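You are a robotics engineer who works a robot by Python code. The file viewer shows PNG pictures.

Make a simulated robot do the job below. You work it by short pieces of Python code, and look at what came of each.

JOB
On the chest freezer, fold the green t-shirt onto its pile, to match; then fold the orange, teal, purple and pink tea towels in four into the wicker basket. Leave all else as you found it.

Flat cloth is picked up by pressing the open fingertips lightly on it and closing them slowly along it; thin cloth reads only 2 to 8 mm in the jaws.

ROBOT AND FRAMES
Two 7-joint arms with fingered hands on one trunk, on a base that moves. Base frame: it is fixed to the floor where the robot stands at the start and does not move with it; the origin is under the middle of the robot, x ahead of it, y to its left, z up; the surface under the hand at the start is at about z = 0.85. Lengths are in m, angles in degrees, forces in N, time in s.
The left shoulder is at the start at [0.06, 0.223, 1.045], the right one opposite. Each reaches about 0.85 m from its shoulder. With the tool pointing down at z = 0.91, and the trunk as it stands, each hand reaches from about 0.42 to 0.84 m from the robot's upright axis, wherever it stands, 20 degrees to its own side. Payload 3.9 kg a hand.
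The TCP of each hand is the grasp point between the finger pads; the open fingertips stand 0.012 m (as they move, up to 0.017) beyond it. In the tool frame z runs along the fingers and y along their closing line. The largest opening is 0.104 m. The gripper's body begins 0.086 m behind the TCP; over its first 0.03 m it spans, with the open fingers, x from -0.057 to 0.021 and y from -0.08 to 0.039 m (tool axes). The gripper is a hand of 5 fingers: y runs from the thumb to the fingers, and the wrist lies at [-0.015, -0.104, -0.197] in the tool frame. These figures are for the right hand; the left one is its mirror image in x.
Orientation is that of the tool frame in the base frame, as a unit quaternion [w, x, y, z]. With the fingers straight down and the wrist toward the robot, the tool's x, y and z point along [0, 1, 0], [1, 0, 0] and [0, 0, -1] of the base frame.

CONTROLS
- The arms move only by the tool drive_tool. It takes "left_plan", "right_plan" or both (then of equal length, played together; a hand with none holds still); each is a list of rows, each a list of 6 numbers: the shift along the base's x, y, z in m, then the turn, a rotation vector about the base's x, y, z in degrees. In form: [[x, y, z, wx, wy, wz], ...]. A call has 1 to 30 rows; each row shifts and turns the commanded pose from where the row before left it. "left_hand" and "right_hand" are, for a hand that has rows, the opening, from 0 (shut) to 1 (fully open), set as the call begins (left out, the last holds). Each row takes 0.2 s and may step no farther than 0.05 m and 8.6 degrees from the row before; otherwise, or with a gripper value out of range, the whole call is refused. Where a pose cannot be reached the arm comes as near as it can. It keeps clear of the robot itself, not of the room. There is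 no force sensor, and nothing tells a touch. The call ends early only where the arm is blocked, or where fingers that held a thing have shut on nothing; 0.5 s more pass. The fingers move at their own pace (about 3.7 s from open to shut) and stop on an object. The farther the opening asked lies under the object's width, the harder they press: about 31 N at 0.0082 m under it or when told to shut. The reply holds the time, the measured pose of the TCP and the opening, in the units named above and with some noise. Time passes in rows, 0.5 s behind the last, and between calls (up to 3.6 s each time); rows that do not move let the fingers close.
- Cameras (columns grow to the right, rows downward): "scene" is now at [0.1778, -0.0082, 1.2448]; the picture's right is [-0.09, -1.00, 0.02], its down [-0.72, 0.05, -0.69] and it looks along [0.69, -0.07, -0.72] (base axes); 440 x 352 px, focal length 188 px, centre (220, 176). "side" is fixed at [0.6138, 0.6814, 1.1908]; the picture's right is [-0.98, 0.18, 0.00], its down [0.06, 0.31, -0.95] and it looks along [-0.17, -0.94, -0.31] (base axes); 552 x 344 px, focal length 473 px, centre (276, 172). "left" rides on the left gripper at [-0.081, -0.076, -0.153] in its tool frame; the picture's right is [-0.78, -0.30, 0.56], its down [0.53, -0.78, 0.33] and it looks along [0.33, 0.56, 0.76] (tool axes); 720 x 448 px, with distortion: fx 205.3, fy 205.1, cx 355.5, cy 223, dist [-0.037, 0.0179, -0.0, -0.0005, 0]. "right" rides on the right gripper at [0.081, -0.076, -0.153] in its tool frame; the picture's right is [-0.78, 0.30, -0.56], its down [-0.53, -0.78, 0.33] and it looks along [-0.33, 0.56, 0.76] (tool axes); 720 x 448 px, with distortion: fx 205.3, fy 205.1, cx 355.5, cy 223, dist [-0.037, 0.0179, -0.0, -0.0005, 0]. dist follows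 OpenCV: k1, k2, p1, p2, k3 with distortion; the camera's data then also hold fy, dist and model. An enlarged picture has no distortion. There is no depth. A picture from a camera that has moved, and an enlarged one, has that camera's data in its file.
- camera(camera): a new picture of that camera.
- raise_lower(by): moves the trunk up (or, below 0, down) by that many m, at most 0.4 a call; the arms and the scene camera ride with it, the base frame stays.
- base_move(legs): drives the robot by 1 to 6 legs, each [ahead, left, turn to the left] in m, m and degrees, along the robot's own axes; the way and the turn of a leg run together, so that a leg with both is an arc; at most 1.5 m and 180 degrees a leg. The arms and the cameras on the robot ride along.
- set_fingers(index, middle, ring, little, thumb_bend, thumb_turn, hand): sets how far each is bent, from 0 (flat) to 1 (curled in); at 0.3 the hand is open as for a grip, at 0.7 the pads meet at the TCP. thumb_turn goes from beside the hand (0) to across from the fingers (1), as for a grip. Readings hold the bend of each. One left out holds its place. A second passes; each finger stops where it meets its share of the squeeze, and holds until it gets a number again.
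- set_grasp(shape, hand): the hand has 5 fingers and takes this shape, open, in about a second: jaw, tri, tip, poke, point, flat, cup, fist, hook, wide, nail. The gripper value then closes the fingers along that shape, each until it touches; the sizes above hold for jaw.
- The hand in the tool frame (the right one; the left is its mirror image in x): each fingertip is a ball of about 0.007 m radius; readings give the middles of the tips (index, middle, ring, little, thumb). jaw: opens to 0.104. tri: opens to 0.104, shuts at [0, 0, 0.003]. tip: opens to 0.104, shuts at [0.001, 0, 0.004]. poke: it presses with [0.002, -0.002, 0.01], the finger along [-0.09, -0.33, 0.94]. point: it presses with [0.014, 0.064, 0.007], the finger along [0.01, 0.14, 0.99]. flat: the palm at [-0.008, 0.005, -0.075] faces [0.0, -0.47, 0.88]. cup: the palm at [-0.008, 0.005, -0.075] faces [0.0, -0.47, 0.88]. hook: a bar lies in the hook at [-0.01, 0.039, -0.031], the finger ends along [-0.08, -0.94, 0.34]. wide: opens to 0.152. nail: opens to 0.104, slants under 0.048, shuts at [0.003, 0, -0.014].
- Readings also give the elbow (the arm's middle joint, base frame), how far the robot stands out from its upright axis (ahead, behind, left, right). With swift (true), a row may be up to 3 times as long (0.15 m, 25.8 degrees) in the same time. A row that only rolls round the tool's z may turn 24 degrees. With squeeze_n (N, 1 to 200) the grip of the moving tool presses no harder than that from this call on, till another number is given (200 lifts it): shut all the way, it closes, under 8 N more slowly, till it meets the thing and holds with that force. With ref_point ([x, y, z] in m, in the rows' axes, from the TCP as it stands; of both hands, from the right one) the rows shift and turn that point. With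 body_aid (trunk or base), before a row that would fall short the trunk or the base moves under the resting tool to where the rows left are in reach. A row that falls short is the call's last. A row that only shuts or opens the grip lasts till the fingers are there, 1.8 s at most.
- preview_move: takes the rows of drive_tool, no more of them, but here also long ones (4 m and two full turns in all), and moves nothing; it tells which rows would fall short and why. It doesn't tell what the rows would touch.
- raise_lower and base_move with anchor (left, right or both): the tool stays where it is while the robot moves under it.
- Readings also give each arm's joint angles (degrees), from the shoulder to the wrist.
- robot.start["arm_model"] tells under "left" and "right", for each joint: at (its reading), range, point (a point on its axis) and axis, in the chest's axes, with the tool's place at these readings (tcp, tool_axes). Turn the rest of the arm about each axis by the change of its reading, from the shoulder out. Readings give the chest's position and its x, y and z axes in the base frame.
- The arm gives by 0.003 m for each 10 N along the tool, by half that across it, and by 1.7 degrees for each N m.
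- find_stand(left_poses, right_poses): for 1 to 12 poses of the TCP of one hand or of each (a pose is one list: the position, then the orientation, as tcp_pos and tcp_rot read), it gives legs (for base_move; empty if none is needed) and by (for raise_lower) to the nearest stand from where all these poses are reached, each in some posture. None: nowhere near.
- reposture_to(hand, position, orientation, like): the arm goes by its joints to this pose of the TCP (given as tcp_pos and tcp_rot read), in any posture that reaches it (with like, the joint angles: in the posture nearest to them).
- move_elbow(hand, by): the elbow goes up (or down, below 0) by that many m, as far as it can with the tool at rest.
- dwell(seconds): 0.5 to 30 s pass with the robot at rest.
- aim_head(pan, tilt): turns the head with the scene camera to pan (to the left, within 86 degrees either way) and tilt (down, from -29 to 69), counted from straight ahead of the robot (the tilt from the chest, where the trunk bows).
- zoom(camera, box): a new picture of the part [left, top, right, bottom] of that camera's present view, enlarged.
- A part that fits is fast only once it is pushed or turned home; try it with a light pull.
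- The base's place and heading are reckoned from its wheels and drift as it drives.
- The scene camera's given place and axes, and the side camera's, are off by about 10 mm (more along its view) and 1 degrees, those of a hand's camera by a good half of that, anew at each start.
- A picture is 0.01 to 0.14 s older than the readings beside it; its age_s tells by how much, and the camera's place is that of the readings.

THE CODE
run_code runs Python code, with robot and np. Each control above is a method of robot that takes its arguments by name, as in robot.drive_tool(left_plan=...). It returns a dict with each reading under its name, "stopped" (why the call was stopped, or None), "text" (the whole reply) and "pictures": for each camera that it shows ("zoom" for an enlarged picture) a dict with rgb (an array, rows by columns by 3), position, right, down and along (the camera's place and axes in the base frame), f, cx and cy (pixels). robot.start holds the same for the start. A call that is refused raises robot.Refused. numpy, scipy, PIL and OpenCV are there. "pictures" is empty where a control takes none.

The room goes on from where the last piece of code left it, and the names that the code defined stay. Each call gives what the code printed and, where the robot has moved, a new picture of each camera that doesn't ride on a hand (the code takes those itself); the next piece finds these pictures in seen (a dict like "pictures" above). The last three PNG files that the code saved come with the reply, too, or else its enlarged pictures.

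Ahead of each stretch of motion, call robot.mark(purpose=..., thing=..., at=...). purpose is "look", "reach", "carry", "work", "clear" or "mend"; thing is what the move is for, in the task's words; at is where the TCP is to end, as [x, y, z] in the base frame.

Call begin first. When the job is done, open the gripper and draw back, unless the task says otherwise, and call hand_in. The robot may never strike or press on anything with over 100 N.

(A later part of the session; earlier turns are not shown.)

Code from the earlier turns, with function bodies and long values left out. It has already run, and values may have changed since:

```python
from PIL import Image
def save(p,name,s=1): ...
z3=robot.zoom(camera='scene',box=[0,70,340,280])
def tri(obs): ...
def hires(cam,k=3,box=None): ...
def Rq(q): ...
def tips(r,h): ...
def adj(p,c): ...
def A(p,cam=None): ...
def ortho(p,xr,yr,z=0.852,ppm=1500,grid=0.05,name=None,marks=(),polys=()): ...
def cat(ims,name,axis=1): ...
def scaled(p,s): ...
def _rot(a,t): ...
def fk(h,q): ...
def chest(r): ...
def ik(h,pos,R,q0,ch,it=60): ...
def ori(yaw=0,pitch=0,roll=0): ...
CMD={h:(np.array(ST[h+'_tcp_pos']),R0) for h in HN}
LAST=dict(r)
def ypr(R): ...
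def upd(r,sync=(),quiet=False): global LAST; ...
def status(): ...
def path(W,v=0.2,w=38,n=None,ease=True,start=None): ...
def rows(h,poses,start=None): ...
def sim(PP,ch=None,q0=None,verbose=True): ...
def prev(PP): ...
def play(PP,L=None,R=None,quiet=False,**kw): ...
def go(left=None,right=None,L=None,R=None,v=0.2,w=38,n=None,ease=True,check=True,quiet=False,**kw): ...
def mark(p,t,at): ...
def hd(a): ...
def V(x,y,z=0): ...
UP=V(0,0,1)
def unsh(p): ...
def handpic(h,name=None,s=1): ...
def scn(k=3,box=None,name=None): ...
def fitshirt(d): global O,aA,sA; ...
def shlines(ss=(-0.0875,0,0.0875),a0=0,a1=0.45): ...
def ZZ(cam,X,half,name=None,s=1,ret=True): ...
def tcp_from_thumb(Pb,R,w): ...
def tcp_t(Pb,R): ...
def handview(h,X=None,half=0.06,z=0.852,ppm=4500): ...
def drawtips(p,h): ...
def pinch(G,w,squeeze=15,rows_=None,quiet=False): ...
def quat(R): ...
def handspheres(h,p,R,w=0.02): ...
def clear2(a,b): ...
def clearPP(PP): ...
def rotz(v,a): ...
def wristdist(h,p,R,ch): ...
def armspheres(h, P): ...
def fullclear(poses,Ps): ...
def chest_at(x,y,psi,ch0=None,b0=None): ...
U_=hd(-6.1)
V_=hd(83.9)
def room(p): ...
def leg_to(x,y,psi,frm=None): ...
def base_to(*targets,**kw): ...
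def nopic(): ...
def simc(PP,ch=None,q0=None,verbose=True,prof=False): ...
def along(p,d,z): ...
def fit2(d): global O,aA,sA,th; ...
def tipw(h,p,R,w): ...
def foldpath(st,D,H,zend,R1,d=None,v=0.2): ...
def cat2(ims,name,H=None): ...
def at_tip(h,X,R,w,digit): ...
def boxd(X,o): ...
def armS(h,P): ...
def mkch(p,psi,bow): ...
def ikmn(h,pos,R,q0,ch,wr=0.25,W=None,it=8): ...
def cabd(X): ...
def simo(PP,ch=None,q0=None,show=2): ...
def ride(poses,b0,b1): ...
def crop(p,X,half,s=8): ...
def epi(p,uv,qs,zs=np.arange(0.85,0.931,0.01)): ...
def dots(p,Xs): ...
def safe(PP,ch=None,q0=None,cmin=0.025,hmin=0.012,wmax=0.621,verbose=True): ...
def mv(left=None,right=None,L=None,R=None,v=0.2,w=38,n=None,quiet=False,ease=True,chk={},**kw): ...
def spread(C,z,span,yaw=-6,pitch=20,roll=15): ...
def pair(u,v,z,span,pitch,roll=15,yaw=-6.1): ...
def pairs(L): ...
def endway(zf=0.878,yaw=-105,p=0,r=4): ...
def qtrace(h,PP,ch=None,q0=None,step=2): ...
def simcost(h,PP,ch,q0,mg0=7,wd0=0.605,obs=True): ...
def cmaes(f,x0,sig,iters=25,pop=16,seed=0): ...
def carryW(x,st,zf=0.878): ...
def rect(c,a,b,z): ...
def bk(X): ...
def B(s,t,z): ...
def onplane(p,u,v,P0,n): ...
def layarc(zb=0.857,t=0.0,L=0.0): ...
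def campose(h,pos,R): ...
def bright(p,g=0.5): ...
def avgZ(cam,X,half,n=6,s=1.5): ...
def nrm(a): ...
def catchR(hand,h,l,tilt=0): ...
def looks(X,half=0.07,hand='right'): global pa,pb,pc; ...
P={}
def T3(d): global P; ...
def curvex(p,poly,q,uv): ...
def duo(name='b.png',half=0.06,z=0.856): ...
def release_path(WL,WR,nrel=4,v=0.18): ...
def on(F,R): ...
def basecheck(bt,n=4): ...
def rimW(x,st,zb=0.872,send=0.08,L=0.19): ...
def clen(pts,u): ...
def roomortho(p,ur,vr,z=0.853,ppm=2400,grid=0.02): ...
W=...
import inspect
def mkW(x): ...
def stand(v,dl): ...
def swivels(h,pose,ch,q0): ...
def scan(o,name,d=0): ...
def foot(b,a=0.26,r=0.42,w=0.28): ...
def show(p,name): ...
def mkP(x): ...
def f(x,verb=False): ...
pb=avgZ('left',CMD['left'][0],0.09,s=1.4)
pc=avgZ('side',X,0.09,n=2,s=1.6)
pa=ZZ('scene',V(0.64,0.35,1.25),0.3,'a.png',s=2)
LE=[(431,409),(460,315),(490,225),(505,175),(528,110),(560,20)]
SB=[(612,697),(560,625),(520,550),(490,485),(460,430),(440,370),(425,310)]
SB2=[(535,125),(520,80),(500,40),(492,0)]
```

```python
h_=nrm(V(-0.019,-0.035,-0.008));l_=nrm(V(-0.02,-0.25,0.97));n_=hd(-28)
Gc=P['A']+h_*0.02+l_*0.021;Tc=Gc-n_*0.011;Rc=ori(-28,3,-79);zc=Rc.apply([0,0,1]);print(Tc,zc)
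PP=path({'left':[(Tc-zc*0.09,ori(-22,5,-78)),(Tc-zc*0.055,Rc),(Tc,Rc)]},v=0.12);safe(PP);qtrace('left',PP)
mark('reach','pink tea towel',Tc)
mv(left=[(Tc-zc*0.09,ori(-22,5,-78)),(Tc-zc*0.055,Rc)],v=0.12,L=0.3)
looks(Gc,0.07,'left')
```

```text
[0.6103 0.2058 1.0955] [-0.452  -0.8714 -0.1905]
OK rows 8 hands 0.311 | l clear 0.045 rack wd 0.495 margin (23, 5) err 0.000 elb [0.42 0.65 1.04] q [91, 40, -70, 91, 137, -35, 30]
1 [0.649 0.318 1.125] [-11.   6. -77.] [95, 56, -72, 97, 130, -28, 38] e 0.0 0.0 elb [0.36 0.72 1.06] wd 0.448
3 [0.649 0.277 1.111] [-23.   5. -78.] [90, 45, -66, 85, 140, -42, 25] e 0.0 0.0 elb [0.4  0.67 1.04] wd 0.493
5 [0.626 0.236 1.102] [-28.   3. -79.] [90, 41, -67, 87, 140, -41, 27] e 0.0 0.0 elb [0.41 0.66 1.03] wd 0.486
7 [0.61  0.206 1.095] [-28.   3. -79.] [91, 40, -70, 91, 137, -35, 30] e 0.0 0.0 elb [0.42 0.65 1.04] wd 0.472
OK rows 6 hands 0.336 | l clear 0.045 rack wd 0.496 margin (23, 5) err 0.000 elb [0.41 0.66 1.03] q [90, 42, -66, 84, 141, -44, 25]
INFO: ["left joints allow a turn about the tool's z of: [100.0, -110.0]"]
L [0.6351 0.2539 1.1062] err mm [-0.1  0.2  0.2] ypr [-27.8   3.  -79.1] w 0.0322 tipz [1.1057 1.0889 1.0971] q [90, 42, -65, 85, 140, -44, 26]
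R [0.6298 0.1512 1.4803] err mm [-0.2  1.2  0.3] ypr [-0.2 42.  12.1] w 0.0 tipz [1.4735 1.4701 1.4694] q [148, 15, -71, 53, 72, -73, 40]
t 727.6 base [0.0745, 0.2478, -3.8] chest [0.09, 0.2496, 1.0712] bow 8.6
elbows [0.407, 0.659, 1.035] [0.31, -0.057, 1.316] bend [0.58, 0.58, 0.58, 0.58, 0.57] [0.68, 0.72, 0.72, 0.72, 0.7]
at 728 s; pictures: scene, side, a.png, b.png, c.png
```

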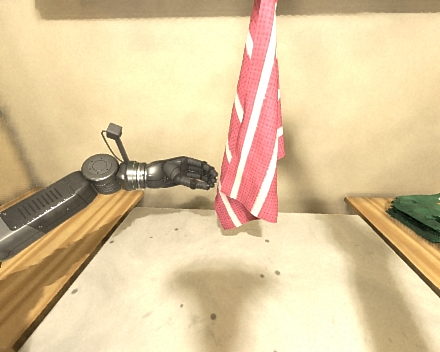

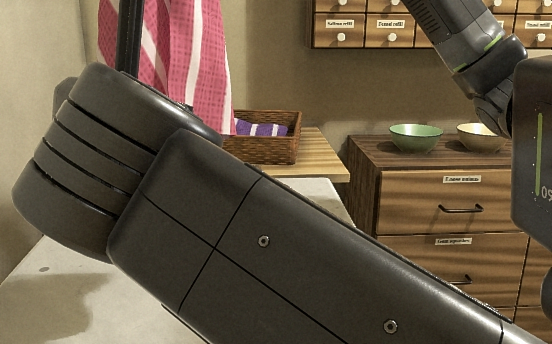

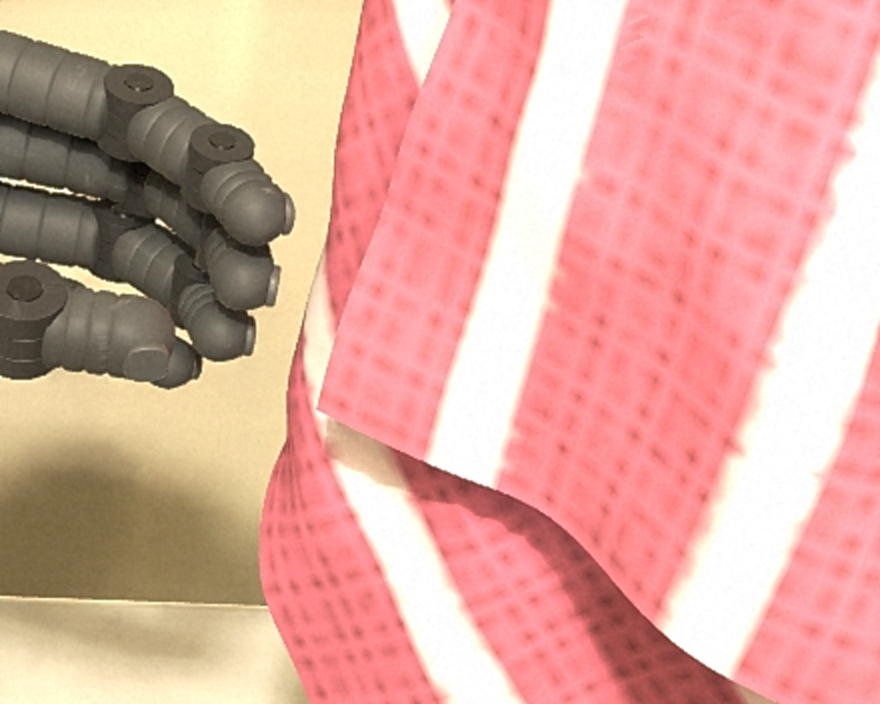

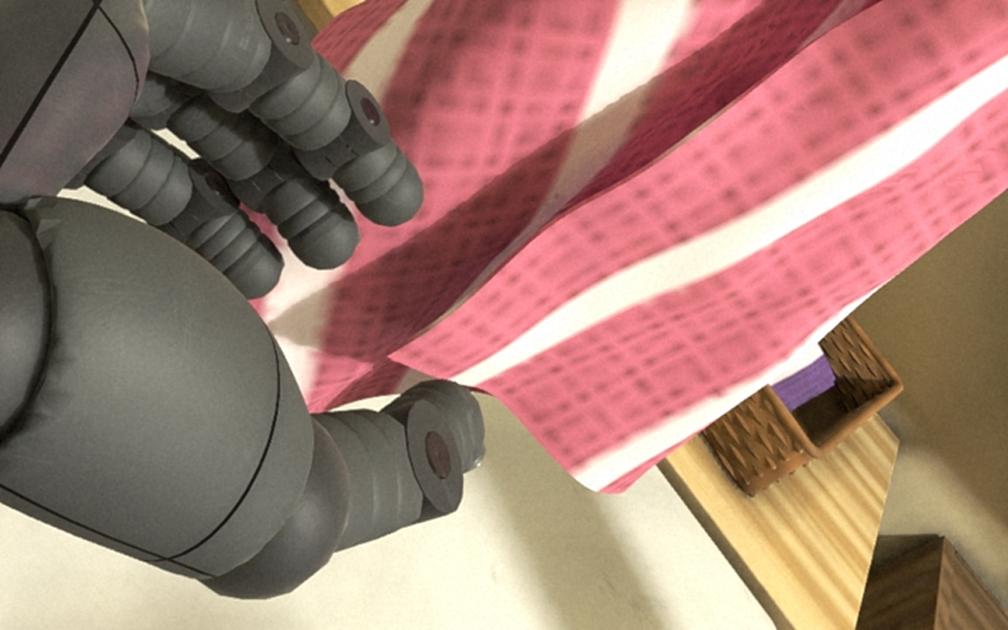

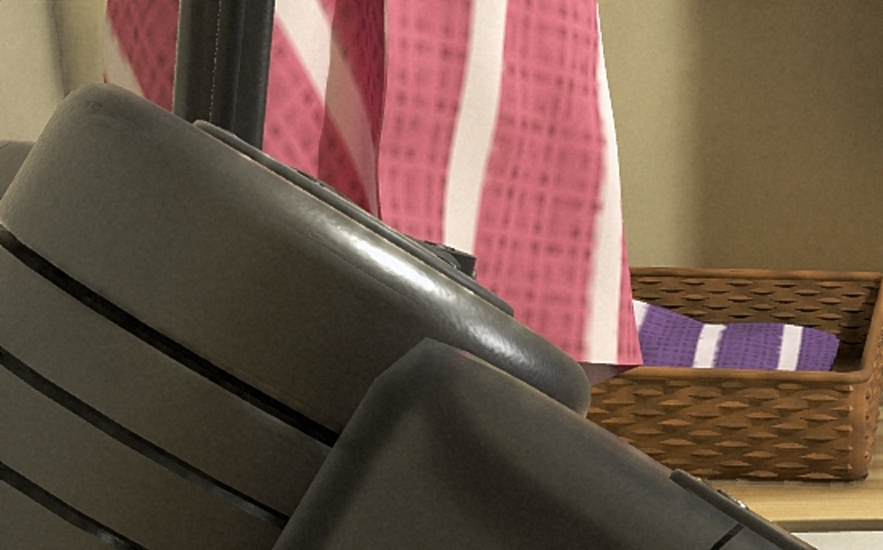

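```python
T3({'A':[(pa,316,407),(pb,388,356)],'s1a':[(pa,425,461),(pb,447,378)],'s1b':[(pa,496,491),(pb,476,387)],'idx':[(pa,255,210),(pb,389,193)],'mid':[(pa,243,277),(pb,324,236)],'th':[(pa,140,330),(pb,450,412)]})
pl_=np.array(LAST['left_tcp_pos']);Rl=CMD['left'][1]
ft=pl_+Rl.apply(LAST['left_fingertips']);print(ft.round(3))
for k in P: print(k,Rl.inv().apply(P[k]-pl_).round(3))
print(np.round(LAST['left_fingertips'],3))
LE=[(316,407),(350,290),(385,190),(405,120),(440,40)]
for uv in [(440,317),(480,283),(530,240),(600,192)]: X_,e=curvex(pa,LE,pb,uv);print(uv,Rl.inv().apply(X_-pl_).round(3),round(e,1))
```

```text
A [0.629 0.225 1.079] [[2.5, -4.2], [-2.1, 4.3]]
s1a [0.617 0.203 1.074] [[2.5, -4.4], [-1.9, 4.0]]
s1b [0.61 0.19 1.07] [[1.7, -3.1], [-1.3, 2.7]]
idx [0.653 0.238 1.113] [[0.3, -0.7], [-0.4, 0.7]]
mid [0.655 0.241 1.096] [[1.0, -1.9], [-1.1, 2.1]]
th [0.614 0.26  1.106] [[3.7, -6.1], [-3.5, 7.6]]
[[0.653 0.239 1.113]
 [0.654 0.241 1.096]
 [0.66  0.247 1.081]
 [0.669 0.259 1.067]
 [0.613 0.261 1.104]]
A [0.021 0.007 0.033]
s1a [0.022 0.006 0.059]
s1b [0.023 0.006 0.074]
idx [-0.006  0.024  0.005]
mid [0.011 0.023 0.005]
th [-0.002 -0.021  0.004]
[[-0.006  0.023  0.004]
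 [ 0.011  0.022  0.005]
 [ 0.028  0.024 -0.   ]
 [ 0.044  0.025 -0.012]
 [ 0.    -0.023  0.004]]
(440, 317) [0.006 0.009 0.033] 1.1
(480, 283) [-0.005  0.011  0.033] 0.9
(530, 240) [-0.019  0.014  0.034] 1.2
(600, 192) [-0.036  0.016  0.036] 0.6
at 728 s; pictures: none, as the robot has not moved
```

```python
Tc=CMD['left'][0]+zc*0.057
mark('reach','pink tea towel',Tc)
mv(left=[(Tc,Rc)],v=0.07)
looks(Tc,0.07,'left')
```

```text
OK rows 6 hands 0.311 | l clear 0.113 top wd 0.493 margin (24, 5) err 0.000 elb [0.42 0.65 1.03] q [90, 40, -69, 91, 136, -35, 30]
INFO: ["left joints allow a turn about the tool's z of: [110.0, -120.0]"]
L [0.6094 0.2038 1.0954] err mm [ 0.  -0.3  0.3] ypr [-27.8   3.  -79. ] w 0.0322 tipz [1.0949 1.0781 1.0863] q [90, 40, -69, 92, 135, -35, 32]
R [0.6303 0.1508 1.4801] err mm [0.3 0.8 0.1] ypr [ 0. 42. 12.] w 0.0 tipz [1.4733 1.4699 1.4692] q [148, 15, -71, 53, 72, -73, 40]
t 730.0 base [0.0745, 0.2478, -3.8] chest [0.0901, 0.2494, 1.0712] bow 8.6
elbows [0.415, 0.648, 1.034] [0.31, -0.057, 1.316] bend [0.58, 0.58, 0.58, 0.58, 0.57] [0.68, 0.72, 0.72, 0.72, 0.7]
at 731 s; pictures: scene, side, a.png, b.png, c.png
```

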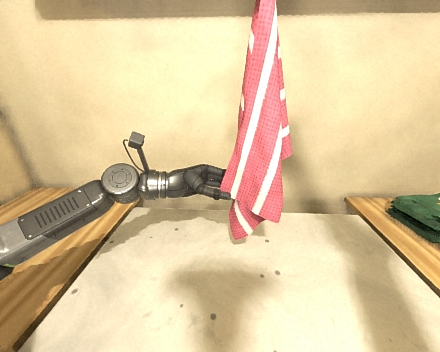

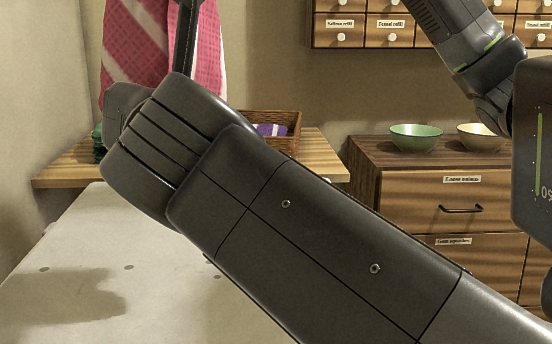

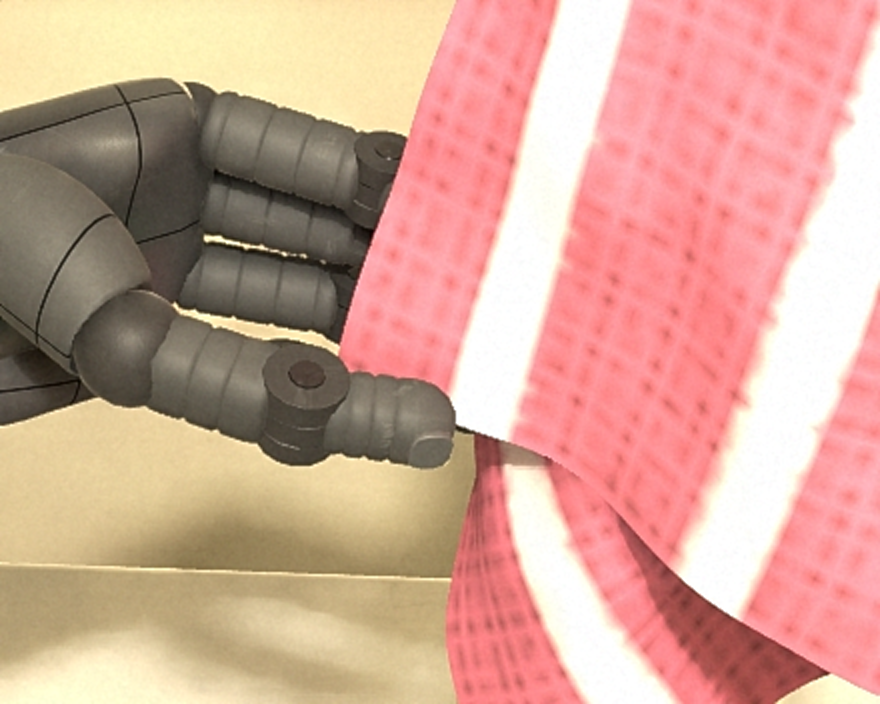

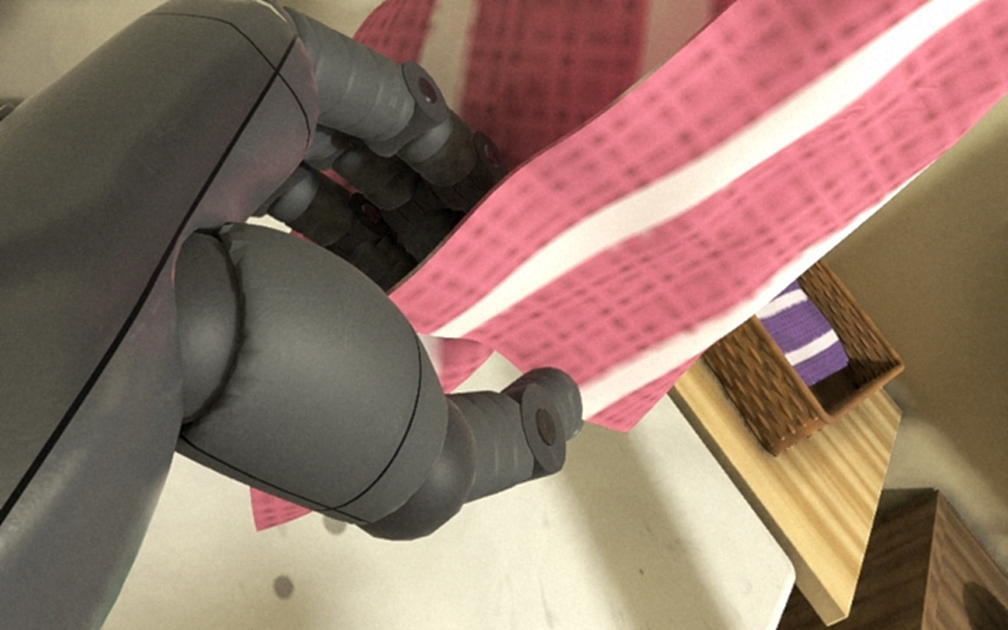

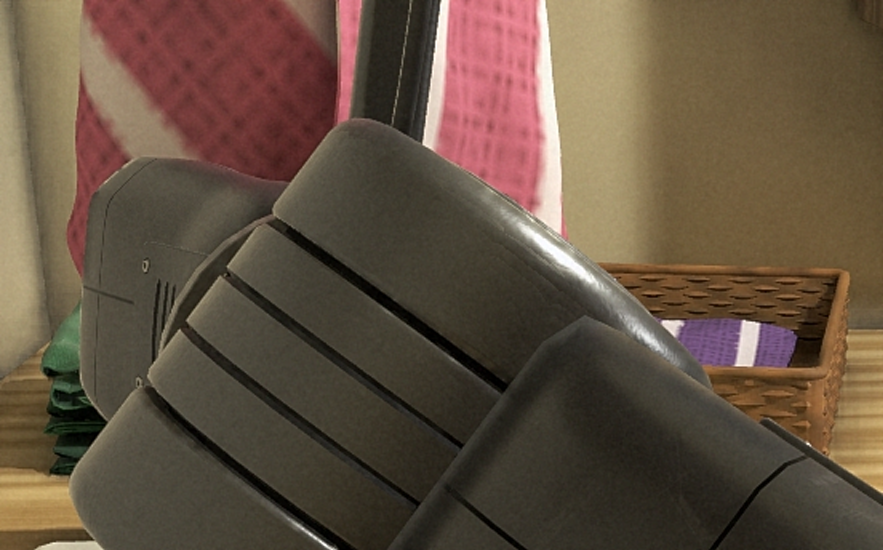

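```python
T3({'s1a':[(pa,454,426),(pb,432,335)],'s1b':[(pa,518,441),(pb,466,337)]})
pl_=np.array(LAST['left_tcp_pos']);Rl=CMD['left'][1]
for k in P: print(k,Rl.inv().apply(P[k]-pl_).round(3))
loc=Rl.inv().apply(P['s1a']-pl_)
sh=Rl.apply([np.clip(loc[0]-0.022,-0.005,0.005),0.004,np.clip(loc[2]-0.002,-0.006,0.008)]);print(sh)
mark('work','pink tea towel',CMD['left'][0]+sh)
pinch({'left':sh},0.032,squeeze=22,rows_=5)
looks(CMD['left'][0],0.07,'left')
```

```text
s1a [0.617 0.201 1.073] [[-1.1, 1.9], [0.9, -1.7]]
s1b [0.613 0.188 1.072] [[-2.1, 3.5], [1.6, -2.9]]
s1a [0.023 0.007 0.003]
s1b [0.021 0.009 0.016]
[ 0.0032 -0.0026 -0.0005]
INFO: ["left joints allow a turn about the tool's z of: [110.0, -120.0]"]
L [0.6125 0.2008 1.0948] err mm [-0.1 -0.7  0.2] ypr [-27.8   3.  -79. ] w 0.0 tipz [1.0925 1.0776 1.0876] q [90, 39, -69, 91, 135, -35, 32]
R [0.6303 0.1508 1.4801] err mm [0.3 0.8 0.1] ypr [ 0. 42. 12.] w 0.0 tipz [1.4733 1.4699 1.4692] q [148, 15, -71, 53, 72, -73, 40]
t 734.3 base [0.0745, 0.2478, -3.8] chest [0.0902, 0.2494, 1.0712] bow 8.6
at 735 s; pictures: scene, side, a.png, b.png, c.png
```

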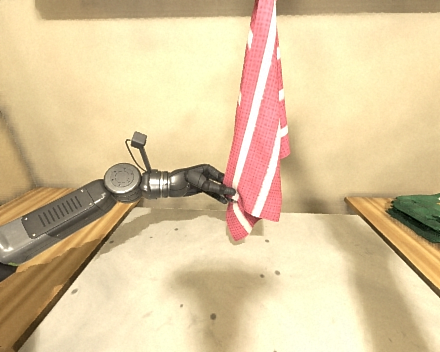

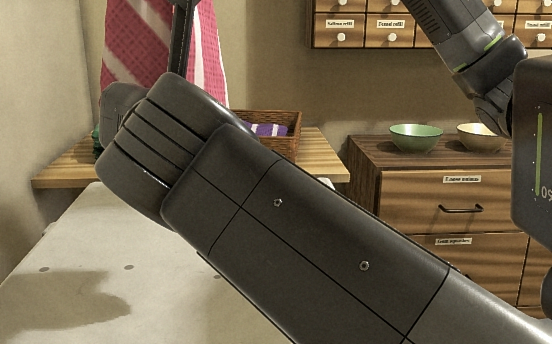

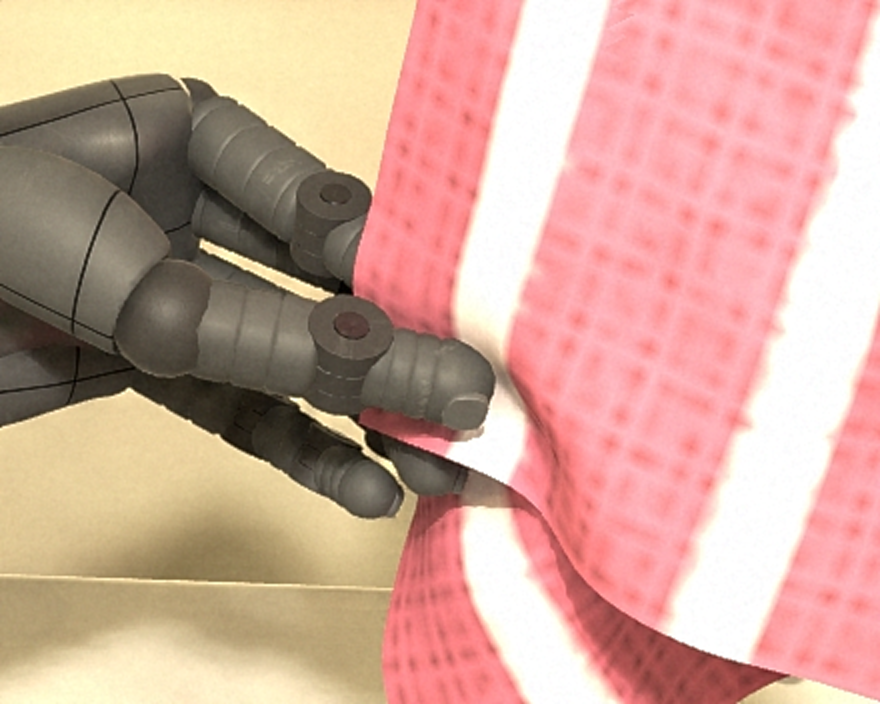

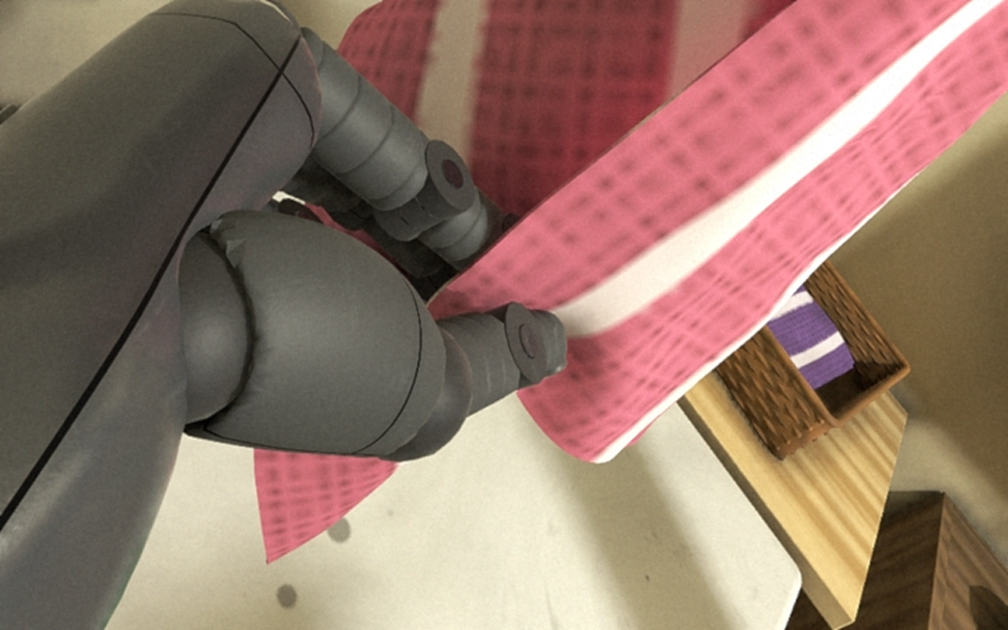

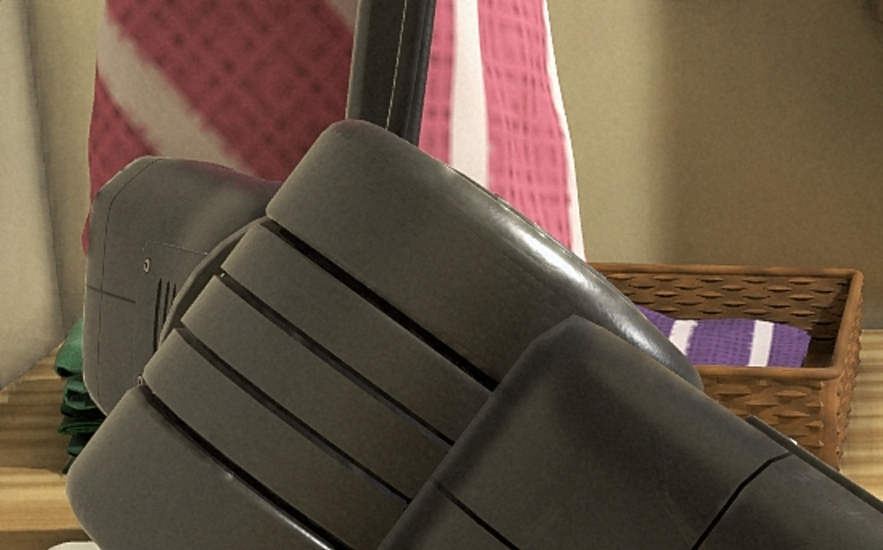

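```python
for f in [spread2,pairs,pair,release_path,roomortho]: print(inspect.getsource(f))
W=spread2((U_*0.72+V_*0.14)[:2],1.215,span=0.386,pitch=24,roll=12)
PP=path(W,v=0.2);safe(PP)
print([round(np.linalg.norm(a[0]-b[0]),3) for a,b in zip(PP['left'],PP['right'])])
qtrace('left',PP,step=3)
```

```text
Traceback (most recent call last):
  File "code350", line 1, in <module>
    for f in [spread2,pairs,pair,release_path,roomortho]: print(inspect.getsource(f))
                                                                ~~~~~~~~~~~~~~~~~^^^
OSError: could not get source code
at 735 s; pictures: none, as the robot has not moved
```

```python
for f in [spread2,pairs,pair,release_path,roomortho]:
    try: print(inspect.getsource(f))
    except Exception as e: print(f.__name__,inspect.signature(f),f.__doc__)
W=spread2((U_*0.72+V_*0.14)[:2],1.215,span=0.386,pitch=24,roll=12)
PP=path(W,v=0.2);safe(PP)
print([round(float(np.linalg.norm(a[0]-b[0])),3) for a,b in zip(PP['left'],PP['right'])])
qtrace('left',PP,step=3)
```

```text
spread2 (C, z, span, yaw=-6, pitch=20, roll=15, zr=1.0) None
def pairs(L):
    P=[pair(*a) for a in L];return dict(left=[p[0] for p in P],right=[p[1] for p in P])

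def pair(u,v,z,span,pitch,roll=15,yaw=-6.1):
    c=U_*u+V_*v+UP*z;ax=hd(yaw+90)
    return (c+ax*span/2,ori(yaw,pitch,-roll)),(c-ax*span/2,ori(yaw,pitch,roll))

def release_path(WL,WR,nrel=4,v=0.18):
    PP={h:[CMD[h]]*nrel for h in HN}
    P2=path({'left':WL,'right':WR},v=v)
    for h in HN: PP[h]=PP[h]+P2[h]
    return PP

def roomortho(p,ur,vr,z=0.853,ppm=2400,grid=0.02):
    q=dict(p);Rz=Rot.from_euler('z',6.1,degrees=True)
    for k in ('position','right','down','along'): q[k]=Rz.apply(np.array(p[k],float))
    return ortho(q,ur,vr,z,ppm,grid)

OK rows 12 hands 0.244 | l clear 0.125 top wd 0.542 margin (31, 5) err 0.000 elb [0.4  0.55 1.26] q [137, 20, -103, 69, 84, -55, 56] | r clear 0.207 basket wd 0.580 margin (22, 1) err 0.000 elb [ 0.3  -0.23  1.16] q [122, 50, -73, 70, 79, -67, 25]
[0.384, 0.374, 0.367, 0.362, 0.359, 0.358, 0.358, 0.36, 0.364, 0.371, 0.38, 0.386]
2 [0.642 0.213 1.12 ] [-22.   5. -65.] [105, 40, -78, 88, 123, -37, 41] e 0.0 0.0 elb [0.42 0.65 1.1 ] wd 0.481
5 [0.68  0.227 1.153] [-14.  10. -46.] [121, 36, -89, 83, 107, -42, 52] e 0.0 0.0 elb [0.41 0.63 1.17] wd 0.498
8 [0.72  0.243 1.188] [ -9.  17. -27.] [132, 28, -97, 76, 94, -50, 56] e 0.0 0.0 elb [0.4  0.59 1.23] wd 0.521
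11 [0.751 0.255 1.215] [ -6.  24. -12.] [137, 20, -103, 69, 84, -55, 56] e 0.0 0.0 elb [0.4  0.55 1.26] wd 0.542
at 735 s; pictures: none, as the robot has not moved
```

```python
mark('work','pink tea towel',W['right'][-1][0])
play(PP)
X=U_*0.72+V_*0.14+UP*1.06
pa=ZZ('scene',X,0.24,'a.png',s=2);pc=ZZ('side',X,0.2,'c.png',s=1.6);handpic('right','b.png',1.3)
```

```text
INFO: ["left joints allow a turn about the tool's z of: [70.0, -70.0]", "right joints allow a turn about the tool's z of: [100.0, -60.0]"]
L [0.7506 0.254  1.2147] err mm [-0.4 -0.6 -0.3] ypr [ -6.   24.1 -11.9] w 0.0 tipz [1.2057 1.2025 1.2027] q [138, 20, -104, 70, 85, -54, 57]
R [ 0.7108 -0.1273  1.2159] err mm [0.2 1.9 0.9] ypr [-5.8 23.9 11.9] w 0.0 tipz [1.2082 1.2046 1.2056] q [122, 50, -73, 70, 79, -68, 25]
t 738.2 base [0.0745, 0.2478, -3.8] chest [0.0903, 0.2478, 1.0712] bow 8.6
at 739 s; pictures: scene, side, a.png, c.png, b.png
```

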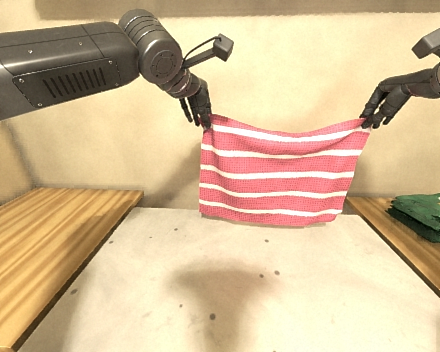

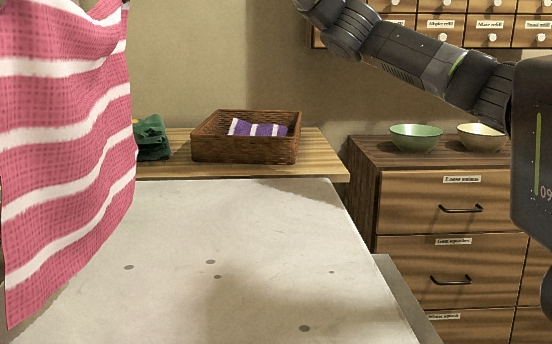

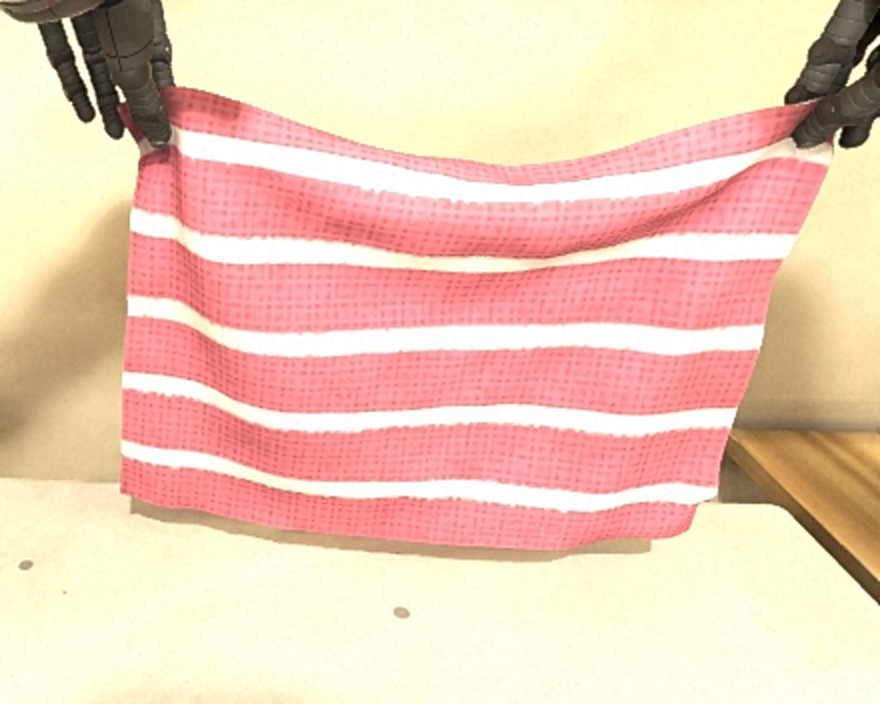

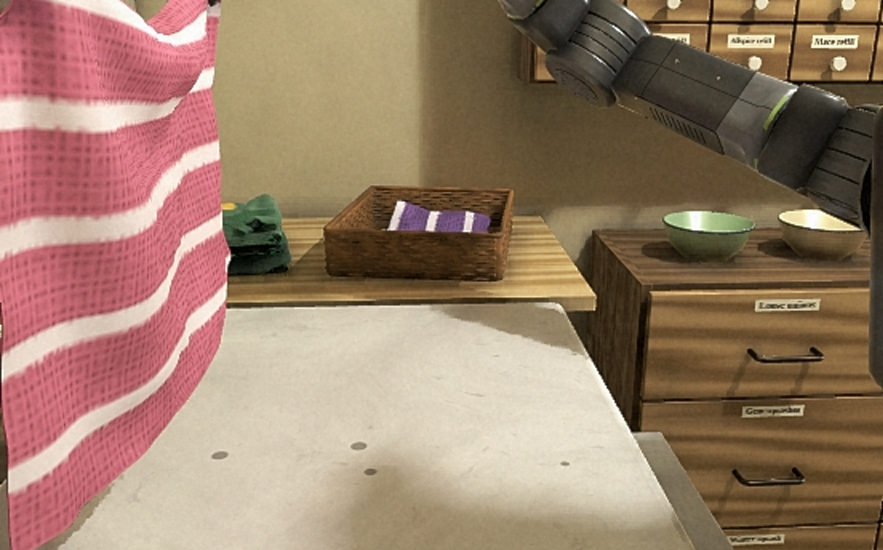

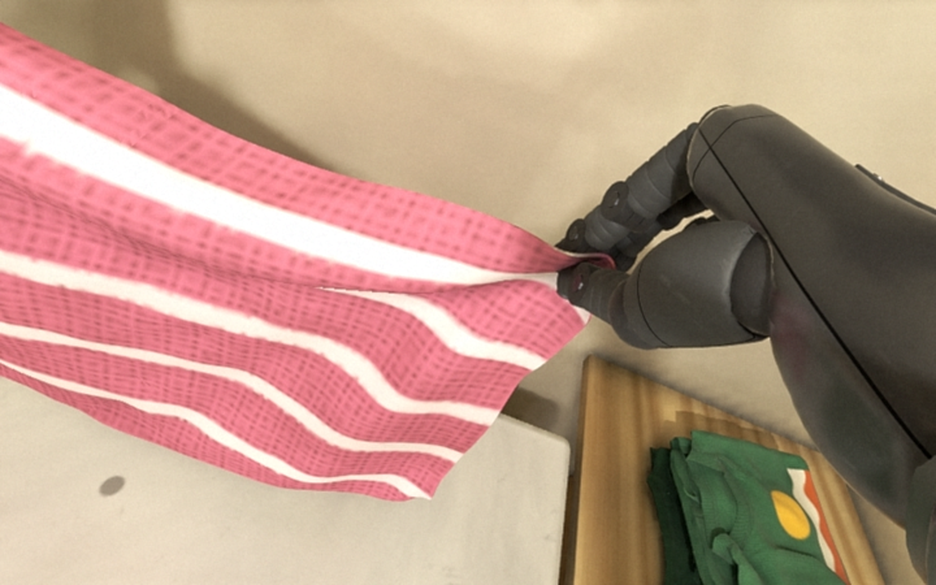

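```python
v0=0.138;span=0.394
W=pairs([(0.75,v0,1.183,span,24,12),(0.725,v0,1.148,span,22,12),(0.615,v0,1.053,span,18,12),(0.52,v0,0.98,span,14,12)])
mark('work','pink tea towel',W['right'][-1][0])
mv(left=W['left'],right=W['right'],v=0.13)
X=U_*0.66+V_*0.14+UP*0.87
pa=avgZ('scene',X,0.22,n=2,s=2);save(pa,'a.png');pc=ZZ('side',X,0.2,'c.png',s=1.6)
im=roomortho(pa,(0.5,0.84),(-0.13,0.40),ppm=2000);print(type(im))
(im if hasattr(im,'save') else Image.fromarray(im)).save('b.png')
```

```text
OK rows 15 hands 0.247 | l clear 0.14 rack wd 0.554 margin (13, 4) err 0.000 elb [0.38 0.64 1.22] q [135, 38, -114, 130, 57, -63, 106] | r clear 0.167 basket wd 0.551 margin (15, 4) err 0.000 elb [ 0.11 -0.31  1.07] q [104, 91, -79, 128, 73, -57, 49]
INFO: ["left joints allow a turn about the tool's z of: [50.0, -130.0]", "right joints allow a turn about the tool's z of: [130.0, -210.0]"]
L [0.5523 0.2776 0.98  ] err mm [-0.4 -0.2 -0. ] ypr [ -6.   13.9 -12.2] w 0.0 tipz [0.9706 0.9673 0.9691] q [135, 38, -114, 130, 57, -63, 106]
R [ 0.5103 -0.112   0.9807] err mm [-0.5  1.9  0.7] ypr [-6.2 14.  12. ] w 0.0 tipz [0.9719 0.969  0.9717] q [103, 91, -78, 129, 73, -58, 49]
t 743.8 base [0.0745, 0.2478, -3.8] chest [0.0885, 0.2477, 1.0715] bow 8.5
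elbows [0.375, 0.64, 1.22] [0.106, -0.304, 1.072] bend [0.7, 0.71, 0.72, 0.72, 0.7] [0.67, 0.72, 0.72, 0.72, 0.7]
<class 'numpy.ndarray'>
at 744 s; pictures: scene, side, a.png, c.png, b.png
```

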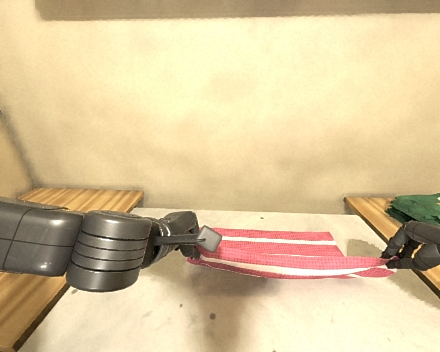

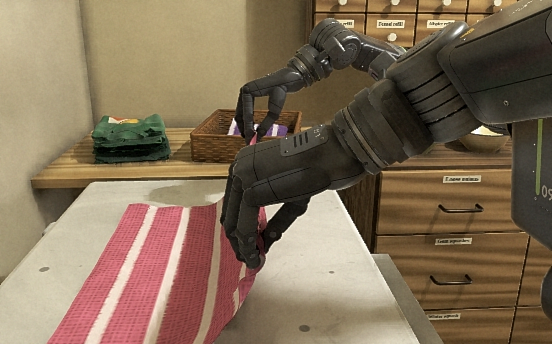

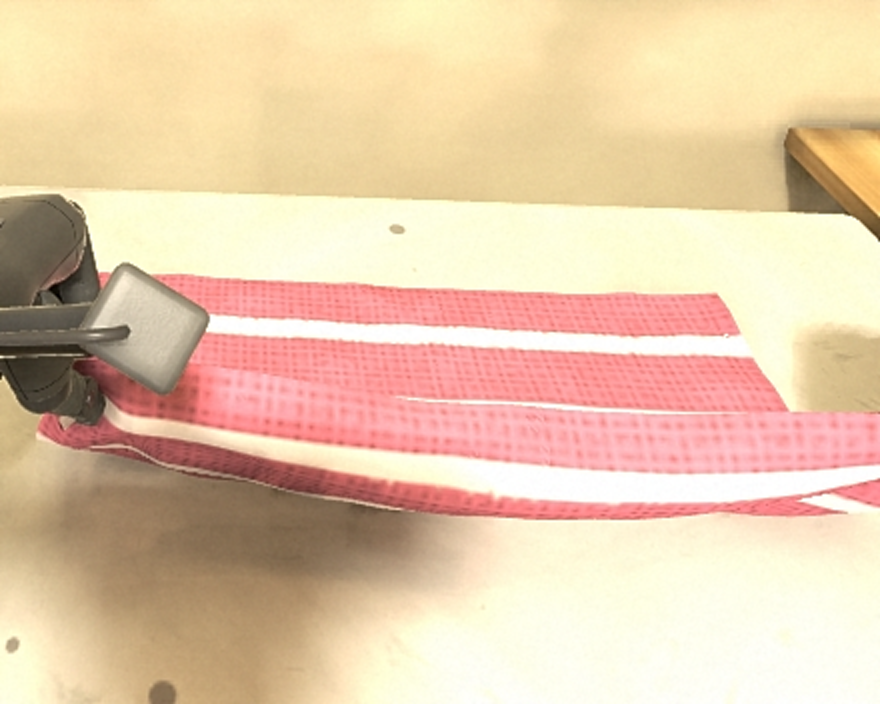

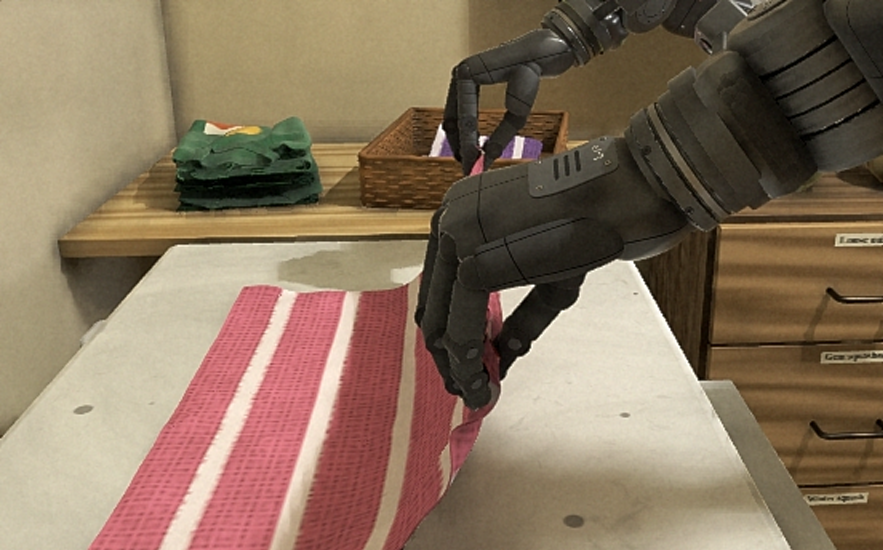

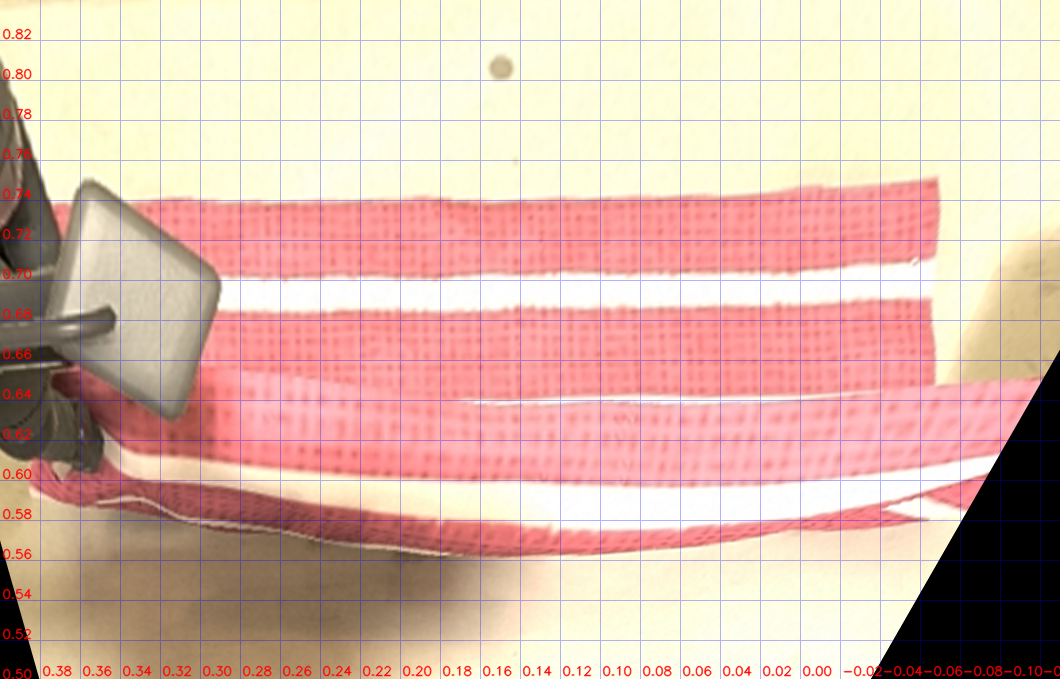

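```python
pl=hires('left',2);pr=hires('right',2)
a_=roomortho(pl,(0.6,0.8),(0.2,0.42),ppm=2400);b_=roomortho(pr,(0.6,0.8),(-0.12,0.1),ppm=2400)
cat2([a_,b_],'a.png');save(pl,'b.png')
```

```text
at 744 s; pictures: a.png, b.png
```

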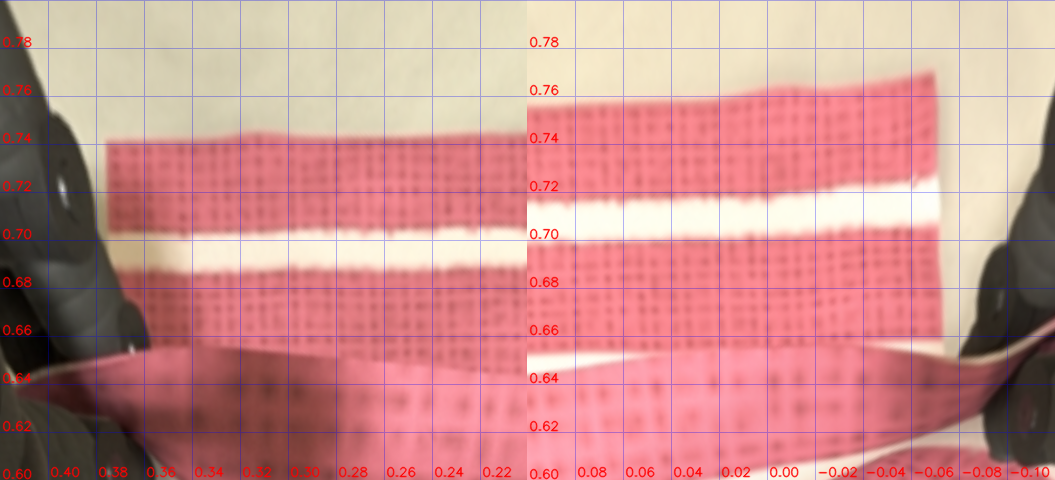

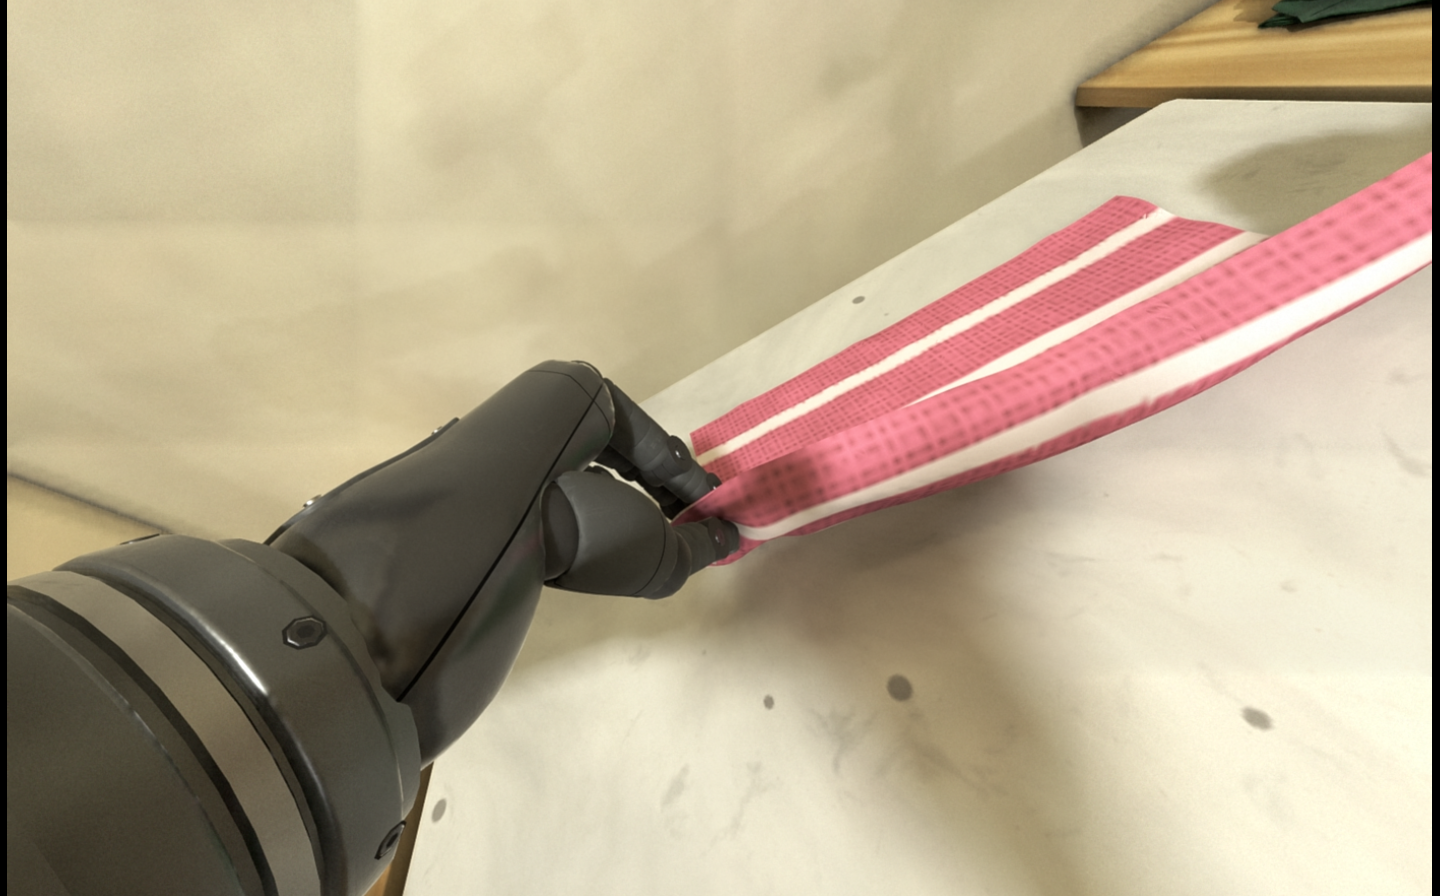

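```python
W=pairs([(0.54,0.141,0.992,span,12,12,-5.9),(0.596,0.146,0.996,span,6,12,-5.5),(0.668,0.15,0.94,span,2,12,-5.1),(0.709,0.15,0.877,span,-8,12,-5.0)])
mark('work','pink tea towel',W['right'][-1][0])
mv(left=W['left'],right=W['right'],v=0.11)
X=U_*0.66+V_*0.15+UP*0.86
pa=avgZ('scene',X,0.24,n=2,s=2);save(pa,'a.png')
cat2([ZZ('left',CMD['left'][0],0.09)['rgb'],ZZ('right',CMD['right'][0],0.09)['rgb']],'c.png')
Image.fromarray(roomortho(pa,(0.5,0.84),(-0.13,0.42),ppm=2000)).save('b.png')
```

```text
OK rows 13 hands 0.252 | l clear 0.141 rack wd 0.543 margin (16, 4) err 0.000 elb [0.45 0.54 1.14] q [112, 20, -113, 69, 94, -50, 55] | r clear 0.121 basket wd 0.546 margin (18, 4) err 0.000 elb [ 0.33 -0.23  1.06] q [96, 49, -83, 67, 86, -63, 24]
INFO: ["left joints allow a turn about the tool's z of: [70.0, -70.0]", "right joints allow a turn about the tool's z of: [90.0, -60.0]"]
L [0.7378 0.2694 0.8763] err mm [-0.3 -0.7 -0.7] ypr [ -5.3  -8.  -12.3] w 0.0 tipz [0.8665 0.8632 0.868 ] q [113, 20, -112, 70, 93, -51, 56]
R [ 0.7032 -0.1205  0.8772] err mm [-0.6  1.9  0.2] ypr [-4.8 -8.1 12. ] w 0.0 tipz [0.8663 0.8651 0.8693] q [97, 50, -84, 69, 86, -63, 25]
t 747.3 base [0.0745, 0.2478, -3.8] chest [0.0908, 0.2476, 1.0708] bow 8.6
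elbows [0.453, 0.546, 1.134] [0.323, -0.228, 1.061] bend [0.7, 0.71, 0.72, 0.72, 0.71] [0.67, 0.72, 0.72, 0.72, 0.7]
at 747 s; pictures: scene, side, a.png, c.png, b.png
```

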